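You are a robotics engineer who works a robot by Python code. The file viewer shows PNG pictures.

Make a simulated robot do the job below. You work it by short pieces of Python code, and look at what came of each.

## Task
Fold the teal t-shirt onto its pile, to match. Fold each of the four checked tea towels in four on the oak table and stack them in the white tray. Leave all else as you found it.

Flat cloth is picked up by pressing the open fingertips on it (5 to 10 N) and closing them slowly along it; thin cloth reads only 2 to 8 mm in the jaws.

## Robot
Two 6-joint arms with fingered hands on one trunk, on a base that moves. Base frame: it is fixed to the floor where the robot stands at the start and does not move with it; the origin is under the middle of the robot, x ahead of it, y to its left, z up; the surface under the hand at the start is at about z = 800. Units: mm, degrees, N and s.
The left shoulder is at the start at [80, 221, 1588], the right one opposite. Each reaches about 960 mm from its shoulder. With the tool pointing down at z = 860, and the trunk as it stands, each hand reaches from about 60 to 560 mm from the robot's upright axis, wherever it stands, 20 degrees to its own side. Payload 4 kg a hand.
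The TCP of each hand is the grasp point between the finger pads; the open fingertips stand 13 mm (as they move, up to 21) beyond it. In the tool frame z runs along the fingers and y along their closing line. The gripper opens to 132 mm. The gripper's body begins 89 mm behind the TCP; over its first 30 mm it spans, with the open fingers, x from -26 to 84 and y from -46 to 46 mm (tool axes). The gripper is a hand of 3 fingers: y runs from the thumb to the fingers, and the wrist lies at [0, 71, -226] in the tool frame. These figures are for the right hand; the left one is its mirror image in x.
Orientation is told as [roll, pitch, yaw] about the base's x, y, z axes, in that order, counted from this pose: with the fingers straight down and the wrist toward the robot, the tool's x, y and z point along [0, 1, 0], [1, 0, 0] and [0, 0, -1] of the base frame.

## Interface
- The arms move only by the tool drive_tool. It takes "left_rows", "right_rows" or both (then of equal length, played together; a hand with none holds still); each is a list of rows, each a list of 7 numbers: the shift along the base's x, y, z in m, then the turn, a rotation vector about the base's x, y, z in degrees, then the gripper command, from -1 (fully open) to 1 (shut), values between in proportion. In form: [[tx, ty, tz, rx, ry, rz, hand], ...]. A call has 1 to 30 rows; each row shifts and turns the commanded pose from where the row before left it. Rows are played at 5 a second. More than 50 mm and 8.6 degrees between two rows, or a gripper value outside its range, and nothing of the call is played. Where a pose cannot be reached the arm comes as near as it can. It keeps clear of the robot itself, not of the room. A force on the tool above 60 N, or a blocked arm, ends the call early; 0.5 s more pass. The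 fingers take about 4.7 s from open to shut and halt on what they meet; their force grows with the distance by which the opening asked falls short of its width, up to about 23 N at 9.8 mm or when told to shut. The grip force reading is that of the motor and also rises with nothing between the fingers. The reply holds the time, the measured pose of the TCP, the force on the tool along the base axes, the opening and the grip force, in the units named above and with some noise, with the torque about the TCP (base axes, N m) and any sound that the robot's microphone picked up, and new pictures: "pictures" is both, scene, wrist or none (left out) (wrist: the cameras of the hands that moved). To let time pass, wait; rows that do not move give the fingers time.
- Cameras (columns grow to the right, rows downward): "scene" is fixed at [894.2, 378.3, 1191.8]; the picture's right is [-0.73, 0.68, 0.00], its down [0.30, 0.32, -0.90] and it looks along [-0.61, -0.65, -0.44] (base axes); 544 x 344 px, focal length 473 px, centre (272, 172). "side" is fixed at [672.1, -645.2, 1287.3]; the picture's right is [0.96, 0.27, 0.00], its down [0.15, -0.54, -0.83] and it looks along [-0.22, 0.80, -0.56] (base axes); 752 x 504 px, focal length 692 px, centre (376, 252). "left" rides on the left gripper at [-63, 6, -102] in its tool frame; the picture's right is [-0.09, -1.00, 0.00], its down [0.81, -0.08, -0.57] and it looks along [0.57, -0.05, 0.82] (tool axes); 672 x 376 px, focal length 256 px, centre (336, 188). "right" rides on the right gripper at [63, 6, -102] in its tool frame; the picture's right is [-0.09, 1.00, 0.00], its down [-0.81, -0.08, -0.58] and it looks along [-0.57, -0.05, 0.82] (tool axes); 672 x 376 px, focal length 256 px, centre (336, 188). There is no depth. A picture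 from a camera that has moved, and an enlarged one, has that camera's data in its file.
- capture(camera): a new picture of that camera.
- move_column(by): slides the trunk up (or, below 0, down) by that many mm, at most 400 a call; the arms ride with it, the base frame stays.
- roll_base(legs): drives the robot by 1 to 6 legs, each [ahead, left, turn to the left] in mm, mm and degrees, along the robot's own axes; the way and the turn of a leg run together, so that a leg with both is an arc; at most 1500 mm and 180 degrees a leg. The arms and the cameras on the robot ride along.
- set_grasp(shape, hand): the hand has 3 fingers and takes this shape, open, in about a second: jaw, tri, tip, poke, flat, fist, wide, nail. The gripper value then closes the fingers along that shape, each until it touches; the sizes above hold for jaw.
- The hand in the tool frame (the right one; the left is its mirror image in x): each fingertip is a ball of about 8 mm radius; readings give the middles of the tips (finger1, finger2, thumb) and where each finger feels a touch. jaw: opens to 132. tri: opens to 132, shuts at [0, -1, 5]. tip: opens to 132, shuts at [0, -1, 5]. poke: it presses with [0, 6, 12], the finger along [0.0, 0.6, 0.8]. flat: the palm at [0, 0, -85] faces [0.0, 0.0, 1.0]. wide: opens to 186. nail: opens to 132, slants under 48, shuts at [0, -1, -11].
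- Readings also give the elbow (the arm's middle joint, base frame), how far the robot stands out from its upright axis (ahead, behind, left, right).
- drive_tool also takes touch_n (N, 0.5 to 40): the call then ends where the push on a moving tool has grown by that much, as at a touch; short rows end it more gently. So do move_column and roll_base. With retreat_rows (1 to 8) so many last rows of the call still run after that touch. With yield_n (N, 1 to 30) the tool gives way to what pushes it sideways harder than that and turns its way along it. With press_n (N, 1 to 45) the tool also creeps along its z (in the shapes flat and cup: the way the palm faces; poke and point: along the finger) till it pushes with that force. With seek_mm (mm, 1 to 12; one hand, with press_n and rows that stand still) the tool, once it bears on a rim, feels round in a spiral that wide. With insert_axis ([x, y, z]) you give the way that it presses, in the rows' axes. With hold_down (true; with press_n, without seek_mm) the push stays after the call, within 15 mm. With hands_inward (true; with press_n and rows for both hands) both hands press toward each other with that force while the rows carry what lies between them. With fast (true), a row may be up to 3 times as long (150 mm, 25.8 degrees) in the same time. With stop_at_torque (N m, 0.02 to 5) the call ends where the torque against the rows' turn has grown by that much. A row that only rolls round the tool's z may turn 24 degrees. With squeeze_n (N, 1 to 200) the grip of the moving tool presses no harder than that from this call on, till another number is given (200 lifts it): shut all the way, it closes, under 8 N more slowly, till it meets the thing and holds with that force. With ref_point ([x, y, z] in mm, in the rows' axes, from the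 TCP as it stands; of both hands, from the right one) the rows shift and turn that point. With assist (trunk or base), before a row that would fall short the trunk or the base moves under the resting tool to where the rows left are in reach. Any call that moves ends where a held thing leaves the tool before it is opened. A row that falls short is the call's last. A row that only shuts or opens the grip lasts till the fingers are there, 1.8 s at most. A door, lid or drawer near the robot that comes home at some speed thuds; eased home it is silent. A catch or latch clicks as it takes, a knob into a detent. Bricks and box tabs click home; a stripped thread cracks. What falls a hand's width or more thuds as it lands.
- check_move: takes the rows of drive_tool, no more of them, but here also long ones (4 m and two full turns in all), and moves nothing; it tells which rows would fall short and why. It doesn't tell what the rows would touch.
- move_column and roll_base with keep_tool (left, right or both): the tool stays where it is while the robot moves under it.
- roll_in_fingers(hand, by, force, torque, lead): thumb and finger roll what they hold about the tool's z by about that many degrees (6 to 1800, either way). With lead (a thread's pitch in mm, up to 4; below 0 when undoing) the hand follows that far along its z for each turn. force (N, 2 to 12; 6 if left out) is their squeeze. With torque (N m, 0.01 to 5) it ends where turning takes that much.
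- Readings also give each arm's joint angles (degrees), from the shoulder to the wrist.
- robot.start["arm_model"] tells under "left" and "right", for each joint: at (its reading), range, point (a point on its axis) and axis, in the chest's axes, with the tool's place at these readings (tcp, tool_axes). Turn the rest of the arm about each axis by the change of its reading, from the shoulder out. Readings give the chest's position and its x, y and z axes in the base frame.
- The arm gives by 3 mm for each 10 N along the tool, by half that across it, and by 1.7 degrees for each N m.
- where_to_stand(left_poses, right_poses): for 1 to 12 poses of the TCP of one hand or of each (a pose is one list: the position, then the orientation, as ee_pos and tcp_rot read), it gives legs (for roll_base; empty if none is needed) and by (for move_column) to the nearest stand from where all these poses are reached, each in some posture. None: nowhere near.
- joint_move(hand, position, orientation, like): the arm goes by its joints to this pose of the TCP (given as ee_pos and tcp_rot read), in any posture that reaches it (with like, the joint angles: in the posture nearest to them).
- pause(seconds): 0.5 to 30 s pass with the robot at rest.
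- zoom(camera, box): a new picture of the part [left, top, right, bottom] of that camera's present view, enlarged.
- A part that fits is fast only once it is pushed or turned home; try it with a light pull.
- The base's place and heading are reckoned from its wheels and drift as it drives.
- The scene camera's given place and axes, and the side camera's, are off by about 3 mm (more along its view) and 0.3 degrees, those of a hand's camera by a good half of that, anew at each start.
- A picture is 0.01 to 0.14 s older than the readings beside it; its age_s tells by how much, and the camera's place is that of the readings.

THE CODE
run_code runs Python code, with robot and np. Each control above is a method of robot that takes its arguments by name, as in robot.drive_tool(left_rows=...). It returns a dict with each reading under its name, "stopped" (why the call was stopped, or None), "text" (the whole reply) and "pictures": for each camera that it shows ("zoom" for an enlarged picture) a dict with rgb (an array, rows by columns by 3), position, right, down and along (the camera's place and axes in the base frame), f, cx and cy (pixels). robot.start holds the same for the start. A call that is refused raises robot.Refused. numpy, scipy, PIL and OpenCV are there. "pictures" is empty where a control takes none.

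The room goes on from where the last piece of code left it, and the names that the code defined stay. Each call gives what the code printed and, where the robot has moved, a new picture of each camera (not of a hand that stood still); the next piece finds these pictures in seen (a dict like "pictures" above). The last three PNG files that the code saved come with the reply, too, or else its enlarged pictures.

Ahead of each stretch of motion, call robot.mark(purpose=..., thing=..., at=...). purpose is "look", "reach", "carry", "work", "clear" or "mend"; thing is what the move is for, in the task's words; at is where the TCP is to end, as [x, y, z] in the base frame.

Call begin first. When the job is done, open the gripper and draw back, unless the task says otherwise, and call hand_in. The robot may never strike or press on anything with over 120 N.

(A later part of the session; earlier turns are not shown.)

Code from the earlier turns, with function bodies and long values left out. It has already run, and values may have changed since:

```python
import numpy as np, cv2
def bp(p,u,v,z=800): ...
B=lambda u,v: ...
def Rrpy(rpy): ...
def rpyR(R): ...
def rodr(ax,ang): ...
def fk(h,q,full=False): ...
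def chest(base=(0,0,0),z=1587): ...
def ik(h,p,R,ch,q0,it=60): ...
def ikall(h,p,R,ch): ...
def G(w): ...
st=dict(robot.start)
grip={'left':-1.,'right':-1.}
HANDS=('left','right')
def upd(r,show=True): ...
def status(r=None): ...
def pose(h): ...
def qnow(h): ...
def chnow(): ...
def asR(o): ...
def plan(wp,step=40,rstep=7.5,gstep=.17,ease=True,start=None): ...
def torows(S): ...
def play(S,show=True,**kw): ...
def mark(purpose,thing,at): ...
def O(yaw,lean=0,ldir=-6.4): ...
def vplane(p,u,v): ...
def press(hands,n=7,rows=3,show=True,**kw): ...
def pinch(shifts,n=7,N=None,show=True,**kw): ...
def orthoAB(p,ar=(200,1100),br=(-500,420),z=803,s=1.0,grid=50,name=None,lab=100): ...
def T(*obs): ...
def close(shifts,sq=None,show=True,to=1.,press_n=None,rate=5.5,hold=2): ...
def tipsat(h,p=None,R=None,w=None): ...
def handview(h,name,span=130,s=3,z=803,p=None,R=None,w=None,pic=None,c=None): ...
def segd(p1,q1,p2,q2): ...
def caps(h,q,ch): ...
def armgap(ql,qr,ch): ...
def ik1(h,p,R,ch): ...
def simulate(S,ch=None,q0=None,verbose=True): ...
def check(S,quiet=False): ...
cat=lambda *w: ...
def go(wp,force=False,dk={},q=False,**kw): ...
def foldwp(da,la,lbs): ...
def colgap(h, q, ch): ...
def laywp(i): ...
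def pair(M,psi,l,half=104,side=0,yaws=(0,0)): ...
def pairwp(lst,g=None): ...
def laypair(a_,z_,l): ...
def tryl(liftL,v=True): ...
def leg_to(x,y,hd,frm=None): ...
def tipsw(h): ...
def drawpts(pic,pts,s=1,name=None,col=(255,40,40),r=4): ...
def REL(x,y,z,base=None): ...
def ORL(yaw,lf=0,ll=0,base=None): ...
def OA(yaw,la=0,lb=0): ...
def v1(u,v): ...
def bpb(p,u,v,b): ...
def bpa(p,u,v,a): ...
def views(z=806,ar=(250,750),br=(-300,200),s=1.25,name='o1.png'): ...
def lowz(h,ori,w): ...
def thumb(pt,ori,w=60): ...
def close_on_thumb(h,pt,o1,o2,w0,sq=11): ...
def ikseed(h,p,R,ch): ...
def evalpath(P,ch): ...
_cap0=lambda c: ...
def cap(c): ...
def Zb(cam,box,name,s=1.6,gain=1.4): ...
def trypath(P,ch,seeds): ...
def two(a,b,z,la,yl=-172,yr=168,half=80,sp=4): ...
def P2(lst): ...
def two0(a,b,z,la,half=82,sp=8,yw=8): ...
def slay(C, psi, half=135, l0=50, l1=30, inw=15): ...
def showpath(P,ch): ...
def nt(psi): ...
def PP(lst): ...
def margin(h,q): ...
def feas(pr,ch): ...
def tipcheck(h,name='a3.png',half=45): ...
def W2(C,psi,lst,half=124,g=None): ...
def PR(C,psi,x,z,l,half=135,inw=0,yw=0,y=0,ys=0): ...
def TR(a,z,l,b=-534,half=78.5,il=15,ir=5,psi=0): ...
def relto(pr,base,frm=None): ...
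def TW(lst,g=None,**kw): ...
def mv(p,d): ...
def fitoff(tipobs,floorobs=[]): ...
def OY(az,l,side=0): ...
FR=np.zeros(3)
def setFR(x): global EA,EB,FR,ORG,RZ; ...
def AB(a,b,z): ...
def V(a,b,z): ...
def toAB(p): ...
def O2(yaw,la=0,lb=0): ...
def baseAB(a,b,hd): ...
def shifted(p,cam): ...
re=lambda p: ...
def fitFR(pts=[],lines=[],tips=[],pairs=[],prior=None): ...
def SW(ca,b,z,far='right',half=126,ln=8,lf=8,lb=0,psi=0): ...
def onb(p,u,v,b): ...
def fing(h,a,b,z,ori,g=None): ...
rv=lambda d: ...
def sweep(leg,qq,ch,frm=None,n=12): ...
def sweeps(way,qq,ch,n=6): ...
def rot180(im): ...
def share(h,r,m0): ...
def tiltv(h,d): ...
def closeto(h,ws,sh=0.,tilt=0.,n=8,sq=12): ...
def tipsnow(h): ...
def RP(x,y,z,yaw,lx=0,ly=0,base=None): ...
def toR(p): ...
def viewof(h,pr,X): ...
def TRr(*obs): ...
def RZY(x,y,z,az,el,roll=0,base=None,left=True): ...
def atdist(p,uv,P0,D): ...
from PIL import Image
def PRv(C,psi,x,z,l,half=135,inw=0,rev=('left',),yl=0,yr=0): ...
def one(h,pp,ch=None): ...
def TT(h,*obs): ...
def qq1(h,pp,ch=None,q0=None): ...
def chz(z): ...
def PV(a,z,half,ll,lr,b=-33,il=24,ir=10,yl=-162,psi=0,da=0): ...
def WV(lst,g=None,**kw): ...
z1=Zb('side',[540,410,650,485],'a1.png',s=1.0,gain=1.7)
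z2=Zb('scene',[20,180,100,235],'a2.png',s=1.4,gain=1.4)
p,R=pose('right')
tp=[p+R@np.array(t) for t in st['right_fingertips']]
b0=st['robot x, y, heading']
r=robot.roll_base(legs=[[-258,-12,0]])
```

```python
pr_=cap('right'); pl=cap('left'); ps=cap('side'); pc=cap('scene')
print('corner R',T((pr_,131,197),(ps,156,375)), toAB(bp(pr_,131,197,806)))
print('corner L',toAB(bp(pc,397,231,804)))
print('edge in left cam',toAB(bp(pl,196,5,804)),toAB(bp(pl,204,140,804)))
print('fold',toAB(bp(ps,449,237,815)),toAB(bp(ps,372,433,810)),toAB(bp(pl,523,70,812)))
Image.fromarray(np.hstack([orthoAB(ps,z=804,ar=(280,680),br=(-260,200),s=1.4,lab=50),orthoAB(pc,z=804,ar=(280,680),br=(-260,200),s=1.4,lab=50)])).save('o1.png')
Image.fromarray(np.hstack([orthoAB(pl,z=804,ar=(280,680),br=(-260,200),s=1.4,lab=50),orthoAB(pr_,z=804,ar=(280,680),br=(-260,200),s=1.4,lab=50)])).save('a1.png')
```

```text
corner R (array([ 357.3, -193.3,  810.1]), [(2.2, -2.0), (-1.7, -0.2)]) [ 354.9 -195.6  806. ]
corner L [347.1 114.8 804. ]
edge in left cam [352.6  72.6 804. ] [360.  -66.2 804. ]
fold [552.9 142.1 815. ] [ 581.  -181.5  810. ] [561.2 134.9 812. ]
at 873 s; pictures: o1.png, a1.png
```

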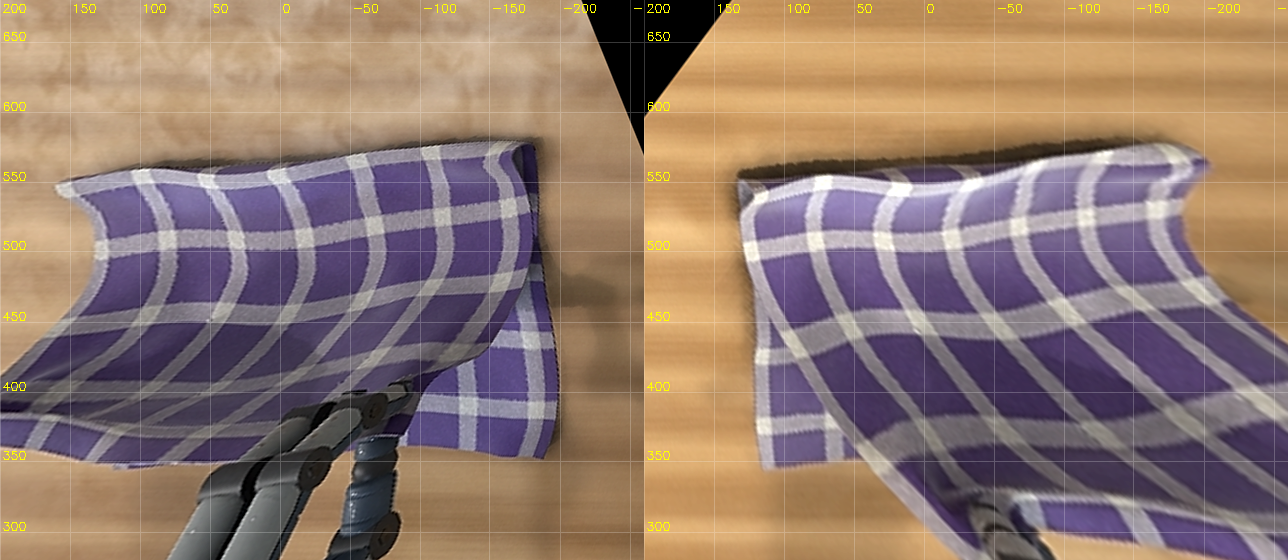

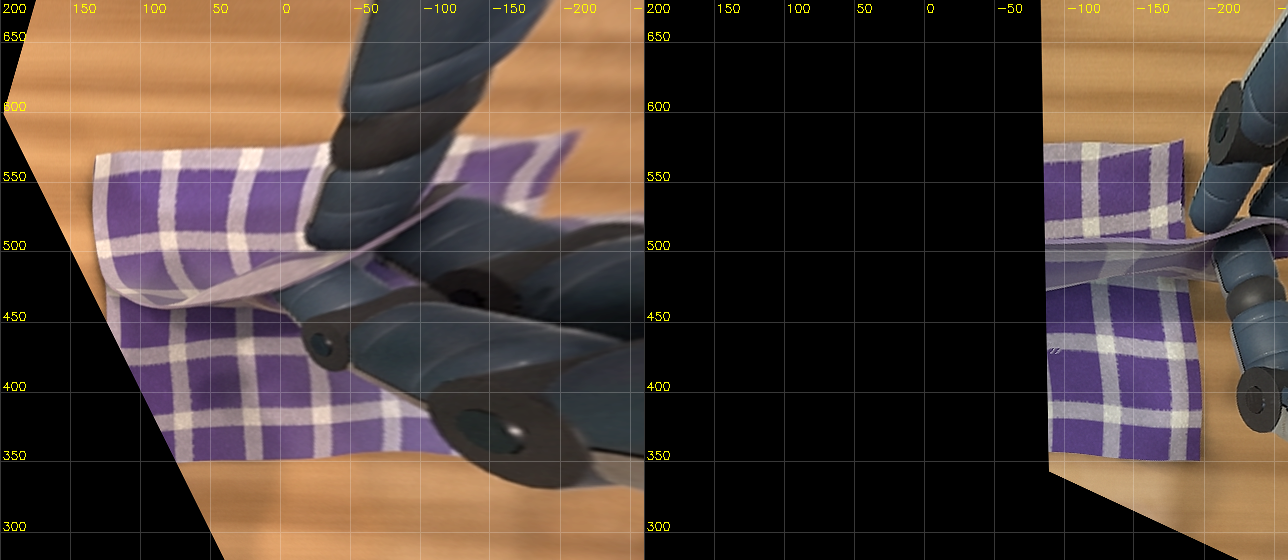

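```python
wp=WV([(415,884,134,14,34),(386,853,134,17,35),(369,829,133.5,18,35)],b=-39,psi=3.6)
wp['left'][-1]=(wp['left'][-1][0]+[0,0,3],)+wp['left'][-1][1:]
r=go(wp,step=16,rstep=5)
views(z=808,ar=(280,680),br=(-260,200),s=1.4)
```

```text
left n 9 maxerr 0.2@1 qmin [ -13.  -24.   94.  -27.  -42. -142.] qmax [  -8.  -13.  102.   -1.  -17. -113.] dq 5 elbow z 1156
right n 9 maxerr 0.1@1 qmin [  -8.  -16.   94.    7. -100.    0.] qmax [ -5.  -4.  99.   8. -82.   1.] dq 2 elbow z 1153
  arm gap 176@9
t 875.8 stopped None base [-30.1, -41.4, -9.1] chest [-29.4, -41.0, 1530.2]
  left [376.5, 9.5, 834.3] [29.3, 7.5, -166.2] F [-0.7, -0.9, 1.4] w 3.8 gf 12.3 q [ -13.  -25.   95.  -25.  -17. -115.]
  right [349.8, -256.8, 830.0] [9.0, -35.7, -8.8] F [-0.3, 1.3, 0.7] w 5.9 gf 11.7 q [ -8. -16.  94.   8. -82.   0.]
    left joints allow a turn about the tool's z of [0.0, -330.0]
    right joints allow a turn about the tool's z of [160.0, -170.0]
at 876 s; pictures: scene, right, left, side, o1.png
```

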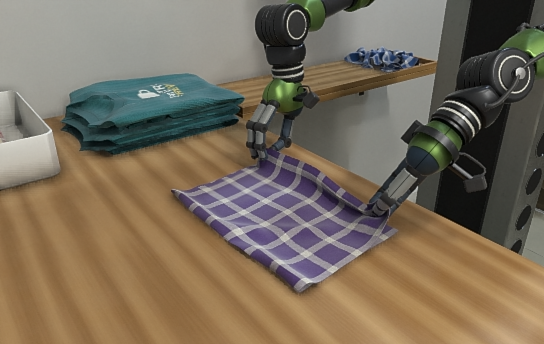

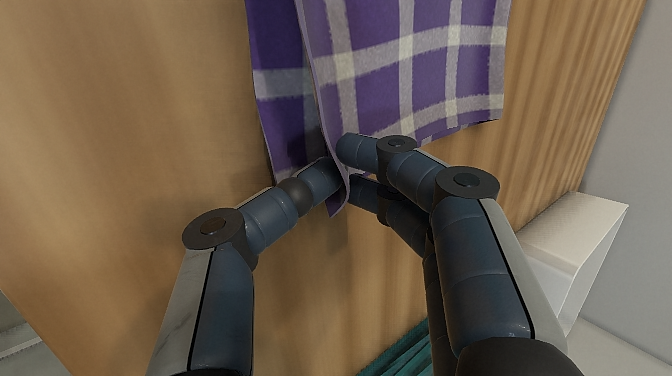

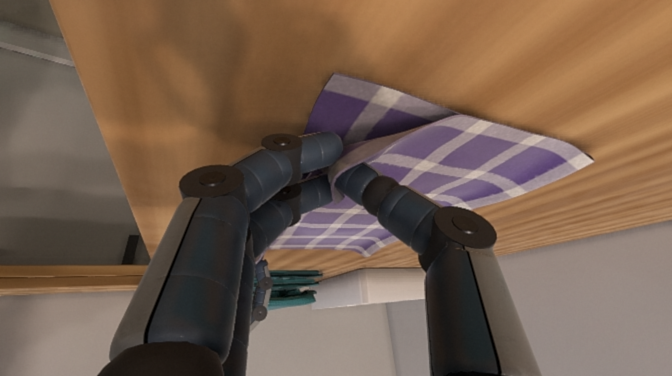

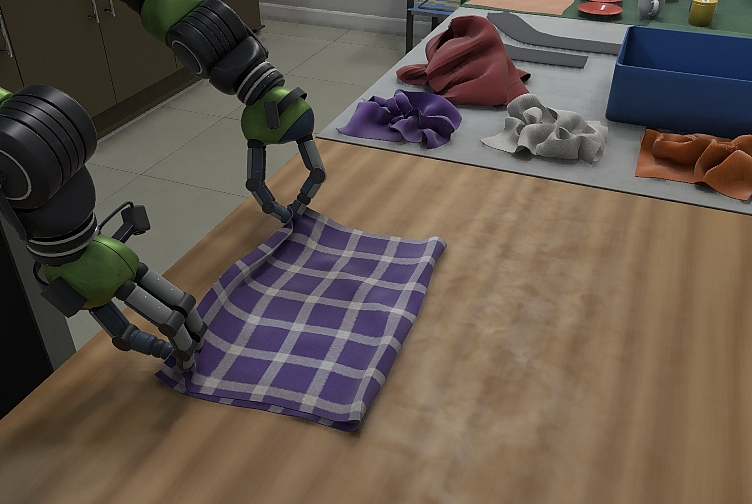

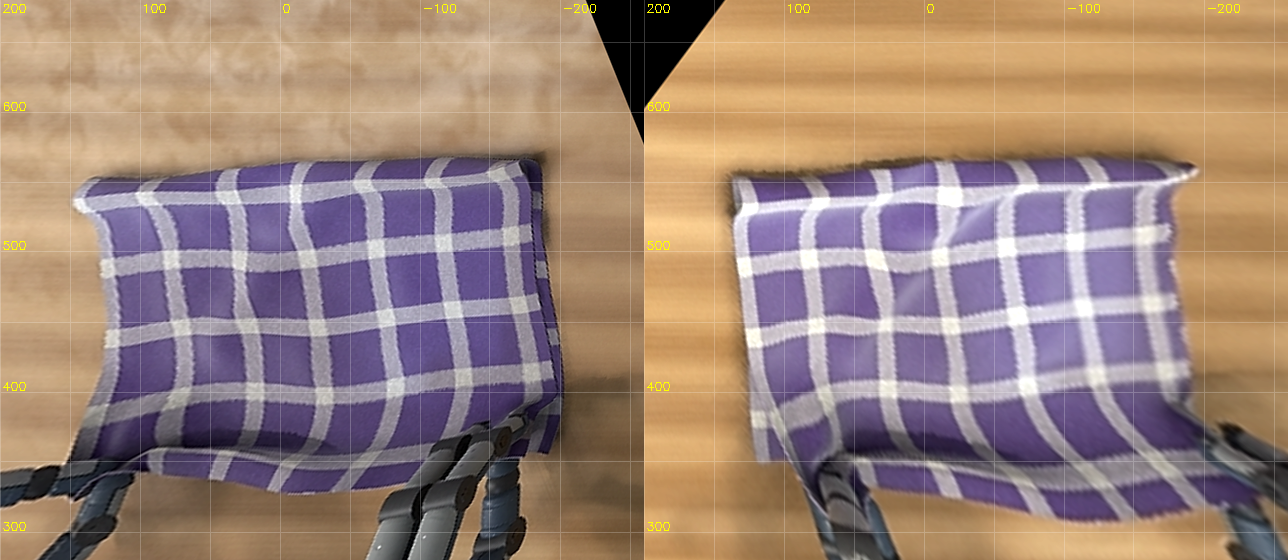

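```python
mark('mend','purple tea towel, first fold',AB(396,-175,829))
L=[(402,860,-38,3.6,16,35),(462,925,-34,3.6,14,38),(530,968,-30,3.6,10,42),(578,966,-27,3,8,42),(525,950,-30,2,10,42),(464,908,-35,1,14,36),(426,855,-39,1,17,35)]
prs=[PV(a,z,133.5,ll,lr,b=b,psi=ps_) for a,z,b,ps_,ll,lr in L]
wp={h:[x[h]+(None,) for x in prs] for h in HANDS}
r=go(wp,step=24,rstep=5)
views(z=810,ar=(280,680),br=(-260,200),s=1.4)
```

```text
left n 21 maxerr 0.1@20 qmin [ -13.  -24.   89.  -24.  -52. -147.] qmax [  -3.    8.  103.    3.  -17. -115.] dq 7 elbow z 1154
right n 21 maxerr 0.2@21 qmin [ -7. -16.  88.   7. -98.  -0.] qmax [ -6.  10. 100.   9. -82.   2.] dq 5 elbow z 1154
  arm gap 175@10
t 881.8 stopped None base [-28.7, -40.4, -9.5] chest [-28.7, -41.2, 1530.2]
  left [444.8, -1.4, 854.9] [28.4, 8.1, -168.4] F [-0.8, -1.1, 0.9] w 3.8 gf 12.1 q [  -9.  -16.   93.   -8.  -22. -136.]
  right [403.3, -264.3, 855.7] [10.6, -35.0, -11.7] F [0.1, 0.9, 1.0] w 5.9 gf 12.3 q [ -6.  -9.  93.   9. -88.   1.]
    left joints allow a turn about the tool's z of [0.0, -330.0]
    right joints allow a turn about the tool's z of [160.0, -170.0]
at 882 s; pictures: scene, right, left, side, o1.png
```

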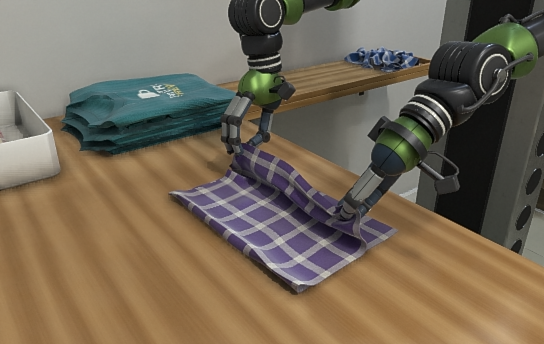

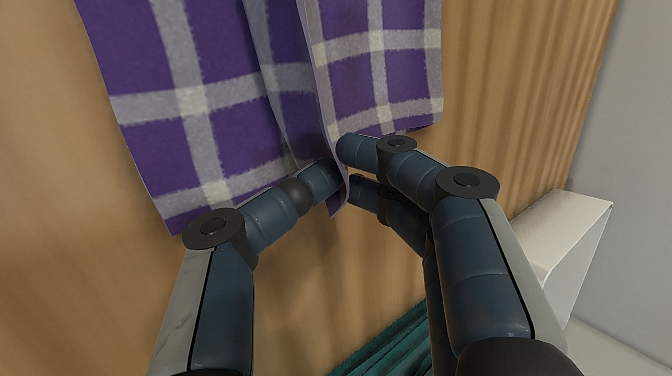

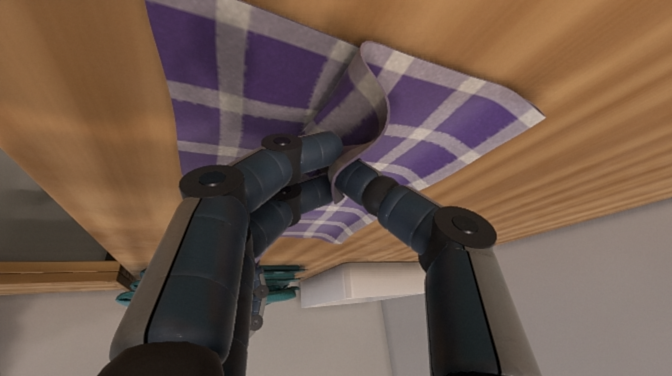

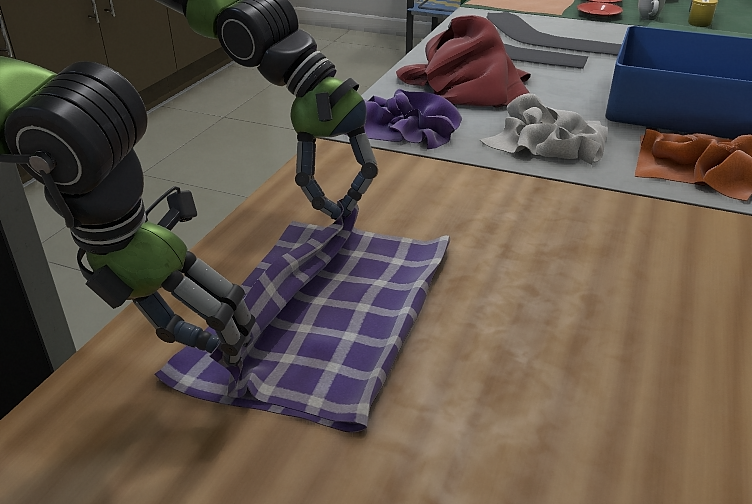

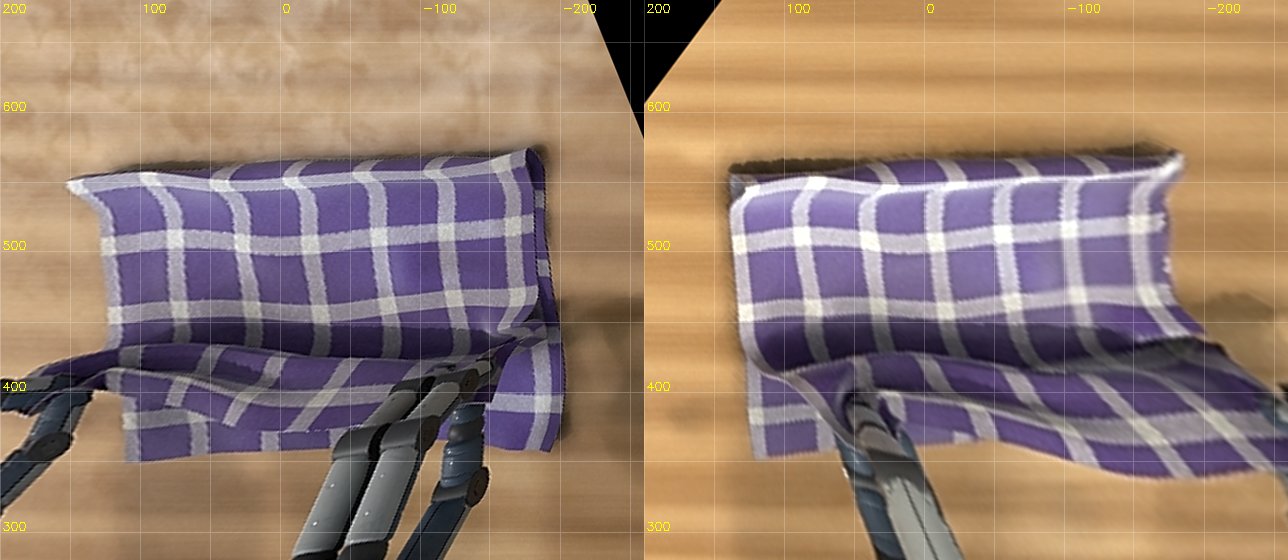

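```python
mark('work','purple tea towel, first fold',AB(388,-175,829))
wp=WV([(398,840,133.5,18,35),(383,829,133.5,18,35)],b=-42,psi=2.5)
wp['left'][-1]=(wp['left'][-1][0]+[0,0,2],)+wp['left'][-1][1:]
r=go(wp,step=14,rstep=5,q=True,dk=dict(pictures='none'))
mark('clear','purple tea towel',AB(335,-175,880))
wp=WV([(382,832,133.5,18,35),(366,834,134,18,35),(340,836,135,18,35),(325,850,136,14,35),(325,890,138,10,35)],g=G(22),b=-42,psi=2.5)
r=go(wp,step=16,rstep=5,gstep=.09)
views(z=808,ar=(280,680),br=(-260,200),s=1.4)
```

```text
t 883.2 stopped None base [-28.6, -40.4, -9.5] chest [-29.7, -41.0, 1530.2]
  left [395.7, 4.4, 831.8] [28.8, 8.3, -167.0] F [-0.6, -0.9, 0.8] w 3.8 gf 11.3 q [ -12.  -22.   92.  -24.  -17. -117.]
  right [363.4, -260.8, 828.9] [9.7, -35.2, -10.4] F [0.1, 0.6, 0.9] w 5.9 gf 11.6 q [ -7. -14.  92.   8. -83.   0.]
    left joints allow a turn about the tool's z of [0.0, -330.0]
    right joints allow a turn about the tool's z of [160.0, -170.0]
left n 12 maxerr 0.2@1 qmin [ -15.  -30.   92.  -29.  -33. -134.] qmax [ -12.  -21.  110.   -7.  -17. -110.] dq 9 elbow z 1167
right n 12 maxerr 0.2@9 qmin [ -7. -24.  92.   8. -90.  -0.] qmax [ -6. -13. 110.   8. -83.   1.] dq 3 elbow z 1157
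  arm gap 177@0
t 886.4 stopped None base [-28.6, -40.4, -9.5] chest [-29.9, -41.0, 1530.2]
  left [339.2, 17.8, 889.2] [26.2, 0.9, -168.8] F [-0.2, -0.6, 0.5] w 21.4 gf 0.1 q [ -12.  -30.  110.   -7.  -33. -134.]
  right [305.2, -255.4, 889.8] [9.7, -35.1, -9.9] F [0.0, 0.7, -0.5] w 22.3 gf 0.1 q [ -7. -25. 111.   8. -90.   1.]
    left joints allow a turn about the tool's z of [0.0, -140.0]
    right joints allow a turn about the tool's z of [80.0, -170.0]
at 886 s; pictures: scene, right, left, side, o1.png
```

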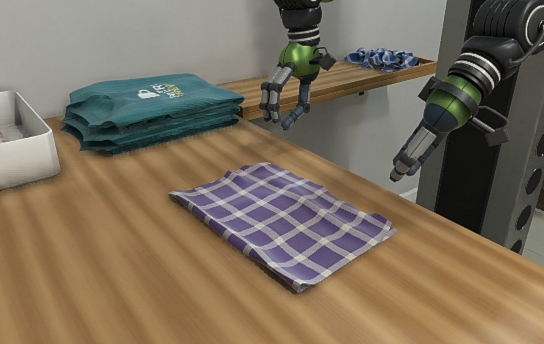

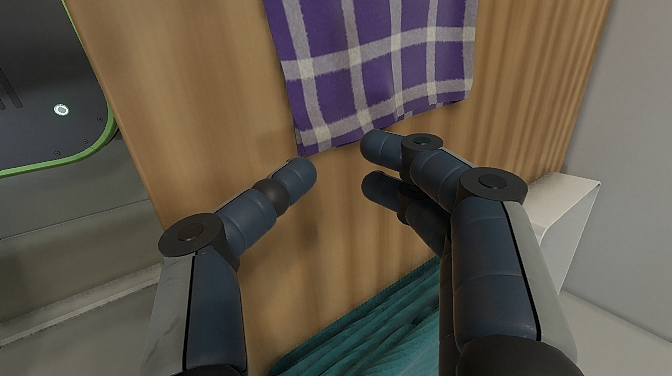

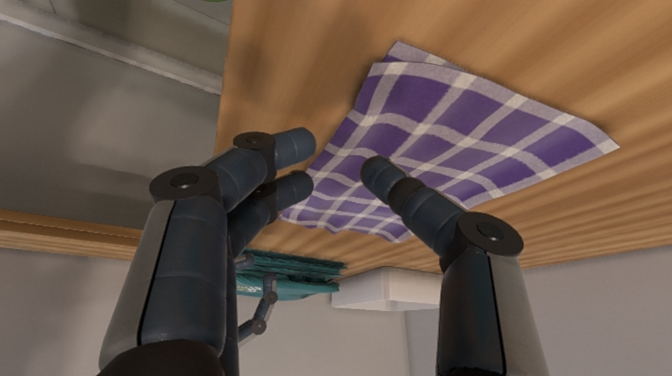

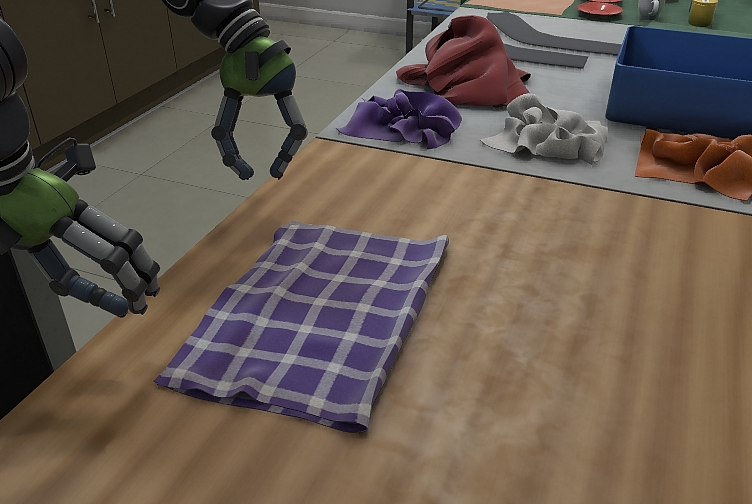

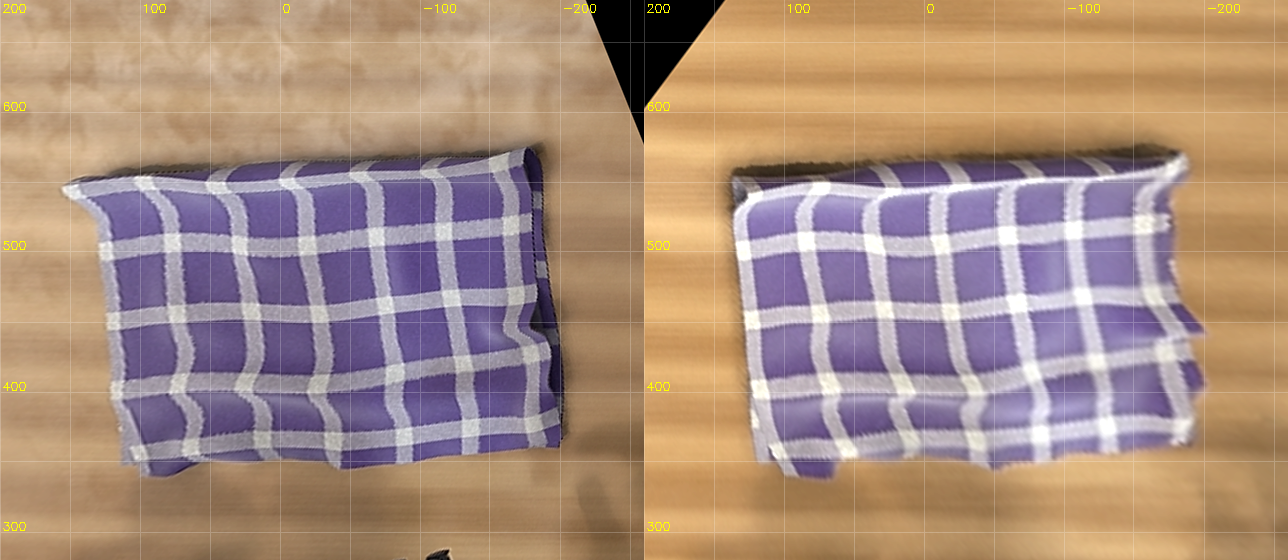

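```python
b0=st['robot x, y, heading']; print('base',toAB([b0[0],b0[1],0]),b0[2]-FR[2])
C=np.array([458,-32.])
B1=baseAB(55,-30,-6.4); print(leg_to(*B1))
def chat(base,z):
    c=chnow(); b=st['robot x, y, heading']; Rz=rodr([0,0,1],np.radians(base[2]-b[2]))
    p=Rz@(c[0]-[b[0],b[1],0])+[base[0],base[1],0]; p[2]=z; return (p,Rz@c[1])
ch1=chat(B1,1562)
q=qnow('left')
for yaw in (-150,-120,-87,-60,-30,0):
    qq,e=ik('left',AB(*C,820),asR(OY(yaw,0.8)),ch1,q,40); q=qq; print(yaw,qq.round(),round(e,1),round(margin('left',qq)))
print(feas(PR(C,0,0,820,2.2,half=76,inw=10),ch1))
```

```text
base [-34.4 -22.6   0. ] -6.377722930206906
[89.35996853431067, -7.41409056765223, -0.02227706979309474]
-150 [-44.   3.  68. -42. -66. -91.] 0.1 49
-120 [-44.   9.  61. -38. -83. -67.] 0.0 32
-87 [-41.  16.  52. -27. -96. -42.] 0.0 19
-60 [ -38.   20.   46.  -14. -102.  -21.] 0.0 13
-30 [ -34.   21.   44.    2. -104.    3.] 0.0 11
0 [ -29.   19.   47.   18. -101.   27.] 0.0 14
(10, 153, 10)
at 886 s; pictures: none, as the robot has not moved
```

```python
mark('reach','purple tea towel, turn it on the table',AB(*C,820))
upd(robot.move_column(by=32),False)
upd(robot.roll_base(legs=[[89,-7,0]]),False)
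wp={'left':[(AB(440,40,915),OY(-125,0,-8),G(80)),(AB(*C,865),OY(-87,0.8),G(128)),(AB(*C,838),OY(-87,0.8),G(128))],
    'right':[(AB(420,-240,915),OA(0,25,10),G(40)),(AB(430,-275,905),OA(0,15,10),G(60)),(None,None,None)]}
r=go(wp,step=30,rstep=7)
tipcheck('left',half=80)
```

```text
left n 15 maxerr 0.1@3 qmin [ -42.  -30.   57.  -40. -106. -134.] qmax [-12.  14. 110.  -7. -33. -44.] dq 12 elbow z 1185
right n 15 maxerr 0.1@1 qmin [  -7.  -24.   98.    3. -115.  -15.] qmax [ 12. -10. 110.   8. -90.   1.] dq 2 elbow z 1186
  arm gap 50@15
t 893.8 stopped None base [60.6, -63.7, -9.4] chest [60.8, -63.6, 1561.9]
  left [456.8, -132.3, 837.5] [-0.3, -0.7, -96.7] F [0.1, 0.5, 0.6] w 128.5 gf 0.2 q [ -42.   14.   58.  -27. -101.  -44.]
  right [388.6, -366.4, 904.9] [10.4, -14.6, -11.0] F [0.0, 0.4, 0.4] w 59.8 gf 0.0 q [  12.  -10.   98.    4. -115.  -15.]
    left joints allow a turn about the tool's z of [120.0, -230.0]
    right joints allow a turn about the tool's z of [0.0, -150.0]
at 894 s; pictures: scene, right, left, side, a3.png
```

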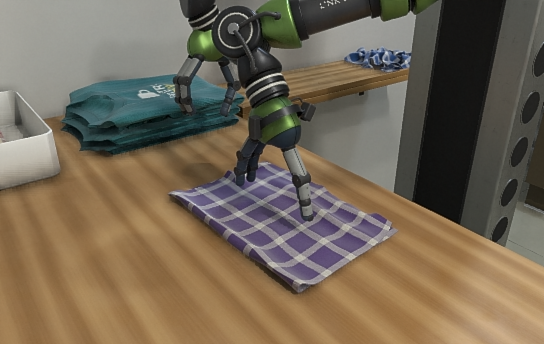

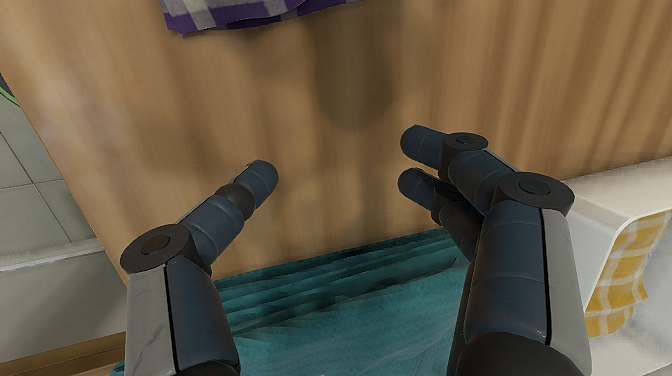

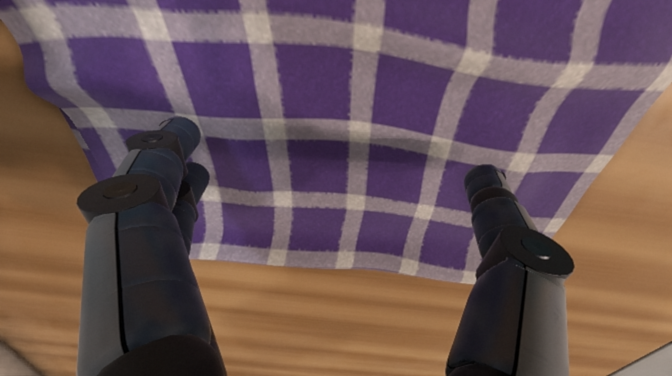

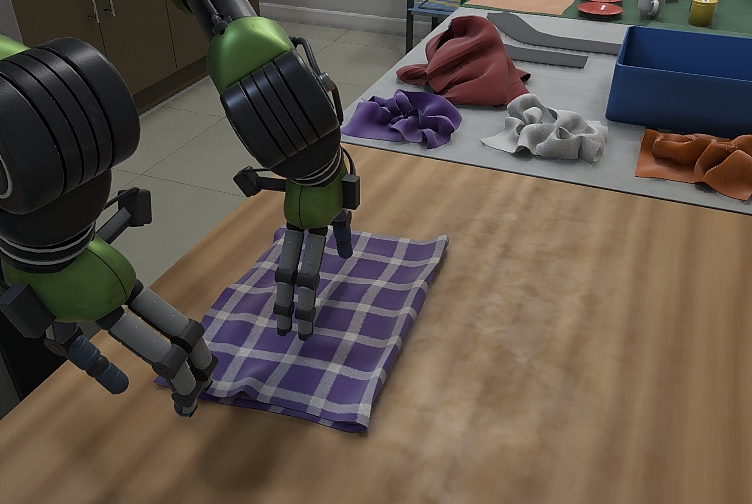

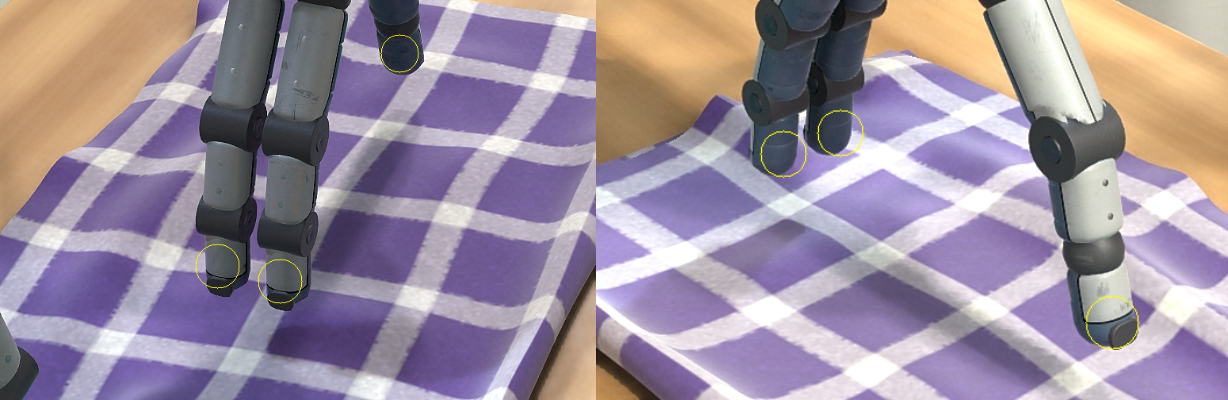

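```python
m0=np.array(st['left_moment']) if 'left_moment' in st else None
print([k for k in st.keys()])
r0=robot.pause(seconds=0.5); m0=np.array(r0['left_moment']); f0=np.array(r0['left_force'])
r=go({'left':[(AB(456,-32,823),None,None)]},step=10,q=True,dk=dict(pictures='none',show=False))
r=press(['left'],n=4.5,rows=3)
print(share('left',r,m0),r['left_moment'],m0,f0); print(r['text'][:900])
```

```text
['stopped', 'text', 't', 'left_ee_pos', 'left_tcp_rot', 'left_force', 'left_moment', 'left_gripper_width', 'left_grasp_force', 'left_shape', 'left_fingertips', 'left_joint angles', 'left_elbow', 'right_ee_pos', 'right_tcp_rot', 'right_force', 'right_moment', 'right_gripper_width', 'right_grasp_force', 'right_shape', 'right_fingertips', 'right_joint angles', 'right_elbow', 'trunk travel left (down, up)', 'robot x, y, heading', 'stands out', 'chest position', 'chest axes', 'pictures', 'arm_model', "left joints allow a turn about the tool's z of", "right joints allow a turn about the tool's z of", 'left_mean force', 'right_mean force', 'stopped in row 10 (left hand)', 'stopped in row 7 (left hand)', 'cut short', 'stopped in row 2 (right hand)', 'left_still pressing with', 'left_touch', 'right_touch', 'stopped in row 5 (right hand)', 'stopped in row 4 (right hand)', 'left hand out of reach, approached as far as the arm can', 'stopped in row 6 (left hand)']
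t 896.3 stopped None base [60.6, -63.7, -9.4] chest [60.7, -63.6, 1561.9]
  left [453.4, -130.4, 819.1] [-0.3, -0.7, -96.7] F [-0.3, -0.2, 0.6] w 128.5 gf 0.1 q [-42.  15.  54. -27. -97. -42.]
  right [388.7, -366.4, 904.2] [10.4, -14.6, -11.0] F [0.2, 0.4, 0.5] w 59.8 gf 0.1 q [  12.  -10.   98.    4. -115.  -15.]
    left_mean force [-0.19, -0.04, 0.59]
    right_mean force [0.0, 0.29, 0.39]
    left joints allow a turn about the tool's z of [120.0, -230.0]
-1.57 [0.03, -0.01, 0.03] [-0.1  0.   0. ] [0.1 0.4 0.9]
t: 896.3
left_ee_pos: [453.4, -130.4, 819.1]
left_tcp_rot: [-0.3, -0.7, -96.7]
left_force: [-0.3, -0.2, 0.6]
left_mean force: [-0.19, -0.04, 0.59]
left_moment: [0.03, -0.01, 0.03]
left_gripper_width: 128.5
left_grasp_force: 0.1
left_shape: jaw
left_fingertips: [[-11.6, 71.9, 5.4], [11.5, 71.4, 5.5], [-0.2, -72.1, 3.5]]
left_joint angles: [-41.9, 14.6, 0.0, 53.5, -26.8, -97.3, -41.8]
left_elbow: [256.0, 40.0, 1209.0]
right_ee_pos: [388.7, -366.4, 904.2]
right_tcp_rot: [10.4, -14.6, -11.0]
right_force: [0.2, 0.4, 0.5]
right_mean force: [0.0, 0.29, 0.39]
right_moment: [-0.03, 0.14, 0.04]
right_gripper_width: 59.8
right_grasp_force: 0.1
right_shape: jaw
right_fingertips: [[12.2, 37.3, 4.7], [-12.0, 37.9, 4.9], [0.2, -38.2, 4.1]]
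right_joint angles: [12.1, -10.1, 0.0, 98.4, 3.6, -114.9, -14.6]
right_elbow: [74.0, -283.0, 1186.0]
left joints allow a turn about the tool's z of: [120.0, -230.0]
at 896 s; pictures: scene, left, side
```

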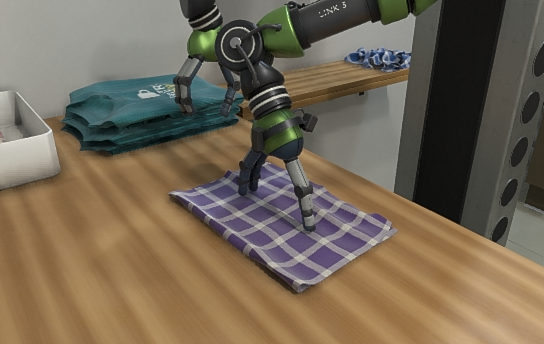

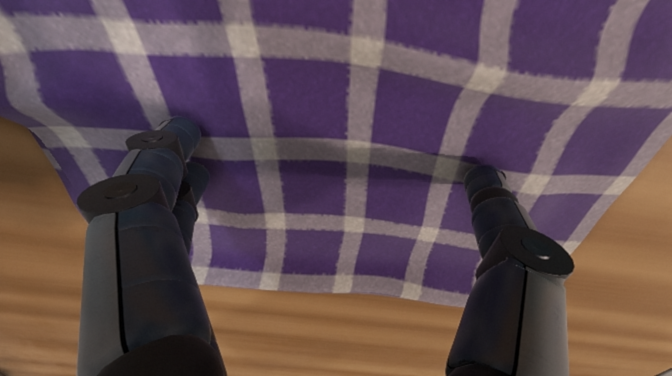

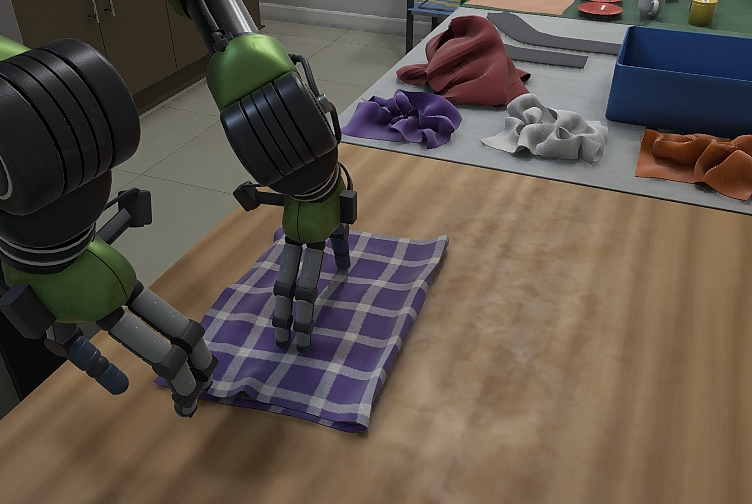

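```python
m0=np.array(r['left_moment'])
r=press(['left'],n=4.5,rows=4,pictures='none')
print(share('left',r,m0),r['left_moment'],r.get('left_touch'))
```

```text
t 897.3 stopped None base [60.6, -63.7, -9.4] chest [60.7, -63.7, 1561.9]
  left [453.5, -130.4, 815.3] [-0.3, -0.7, -96.7] F [-0.4, -0.1, 1.4] w 128.5 gf 0.0 q [-42.  15.  52. -27. -96. -41.]
  right [388.6, -366.4, 904.3] [10.4, -14.6, -11.0] F [0.1, 0.0, 0.8] w 59.8 gf 0.3 q [  12.  -10.   98.    4. -115.  -15.]
    left_mean force [-0.18, -0.08, 0.75]
    right_mean force [0.06, 0.3, 0.39]
    left joints allow a turn about the tool's z of [120.0, -230.0]
-0.3 [0.06, -0.02, 0.02] None
at 897 s; pictures: scene, left, side
```

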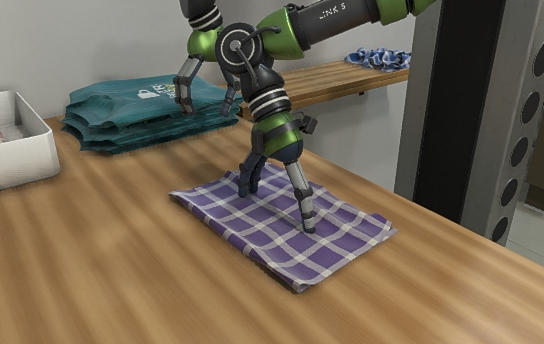

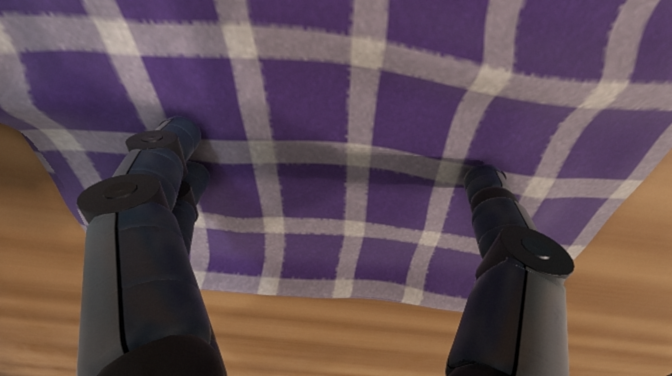

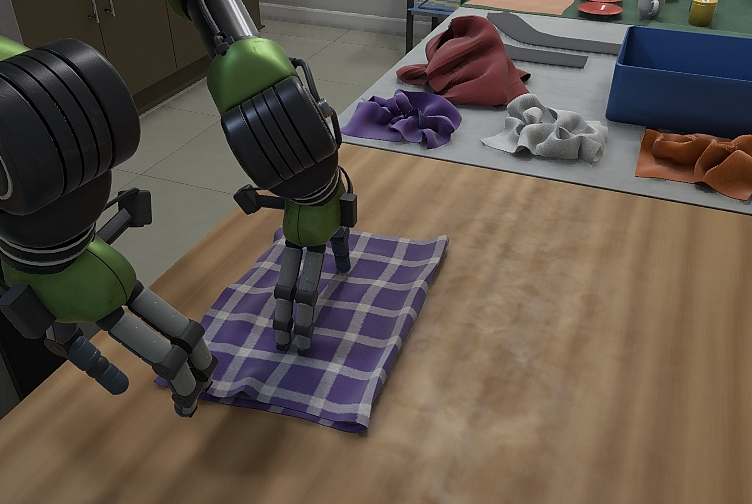

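```python
mark('work','purple tea towel, turn it on the table',AB(456,-32,815))
g=grip['left']
rows=[[0,0,0,0,0,0,g]]*4+[[0,0,0,0,0,3,g]]+[[0,0,0,0,0,5,g]]*5
r=robot.drive_tool(left_rows=rows,press_n=4.5,pictures='none'); upd(r)
print(share('left',r,m0),r['left_moment'],r.get('left_touch'))
views(z=808,ar=(250,680),br=(-260,200),s=1.4)
```

```text
t 900.1 stopped None base [60.6, -63.7, -9.4] chest [60.8, -63.8, 1561.9]
  left [453.8, -131.0, 814.9] [0.0, -0.6, -68.5] F [0.4, -0.7, 3.5] w 127.4 gf 0.2 q [ -38.   19.   46.  -13. -102.  -19.]
  right [388.7, -366.5, 904.3] [10.4, -14.6, -11.0] F [-0.1, 0.6, 0.0] w 59.8 gf 0.1 q [  12.  -10.   98.    4. -115.  -15.]
    left joints allow a turn about the tool's z of [150.0, -200.0]
-0.86 [0.26, 0.0, -0.05] None
at 900 s; pictures: scene, left, side, o1.png
```

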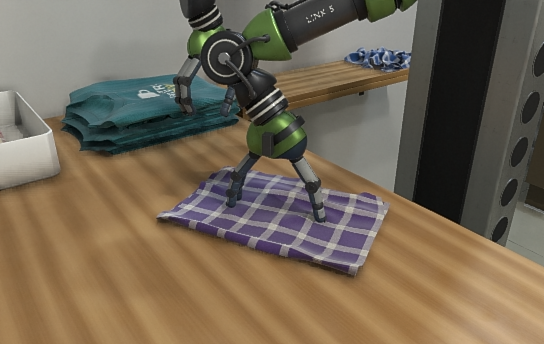

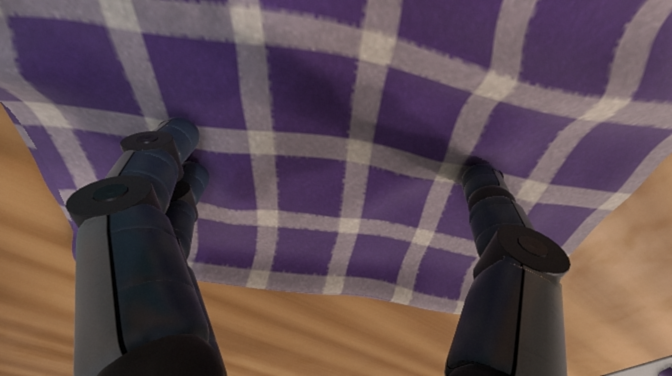

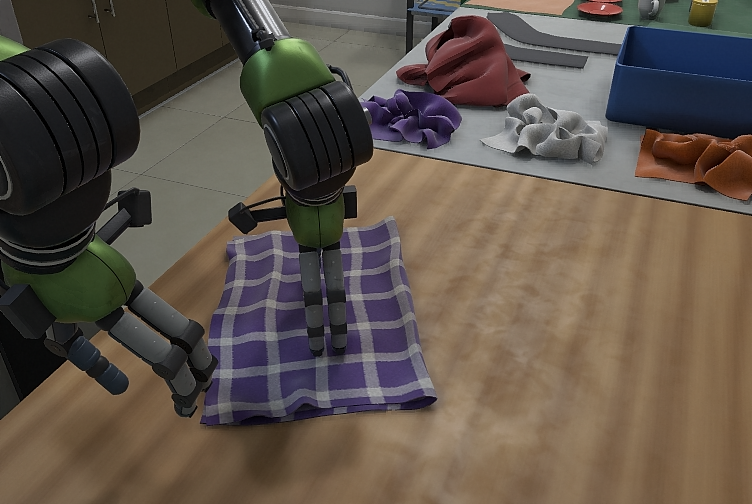

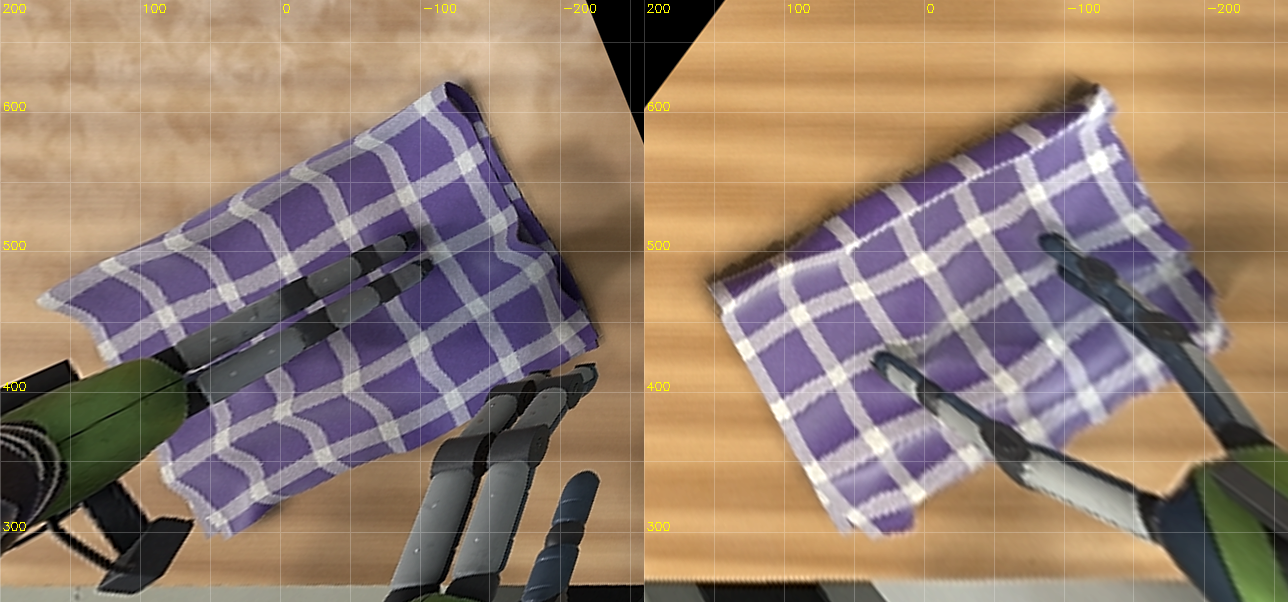

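```python
rows=[[0,0,0,0,0,3,g]]+[[0,0,0,0,0,5.6,g]]*10+[[0,0,0,0,0,3,g]]
r=robot.drive_tool(left_rows=rows,press_n=4.5,pictures='none'); upd(r)
views(z=808,ar=(250,680),br=(-260,200),s=1.4)
```

```text
t 903.3 stopped None base [60.6, -63.7, -9.4] chest [60.6, -63.3, 1561.9]
  left [453.3, -130.2, 814.3] [0.2, -0.6, -6.8] F [0.7, 1.1, 4.7] w 127.3 gf 0.2 q [ -30.   18.   48.   20. -100.   30.]
  right [388.6, -366.2, 904.4] [10.4, -14.6, -11.0] F [-0.1, 0.6, 0.4] w 59.8 gf 0.0 q [  12.  -10.   98.    4. -115.  -15.]
    left joints allow a turn about the tool's z of [210.0, -130.0]
at 903 s; pictures: scene, left, side, o1.png
```

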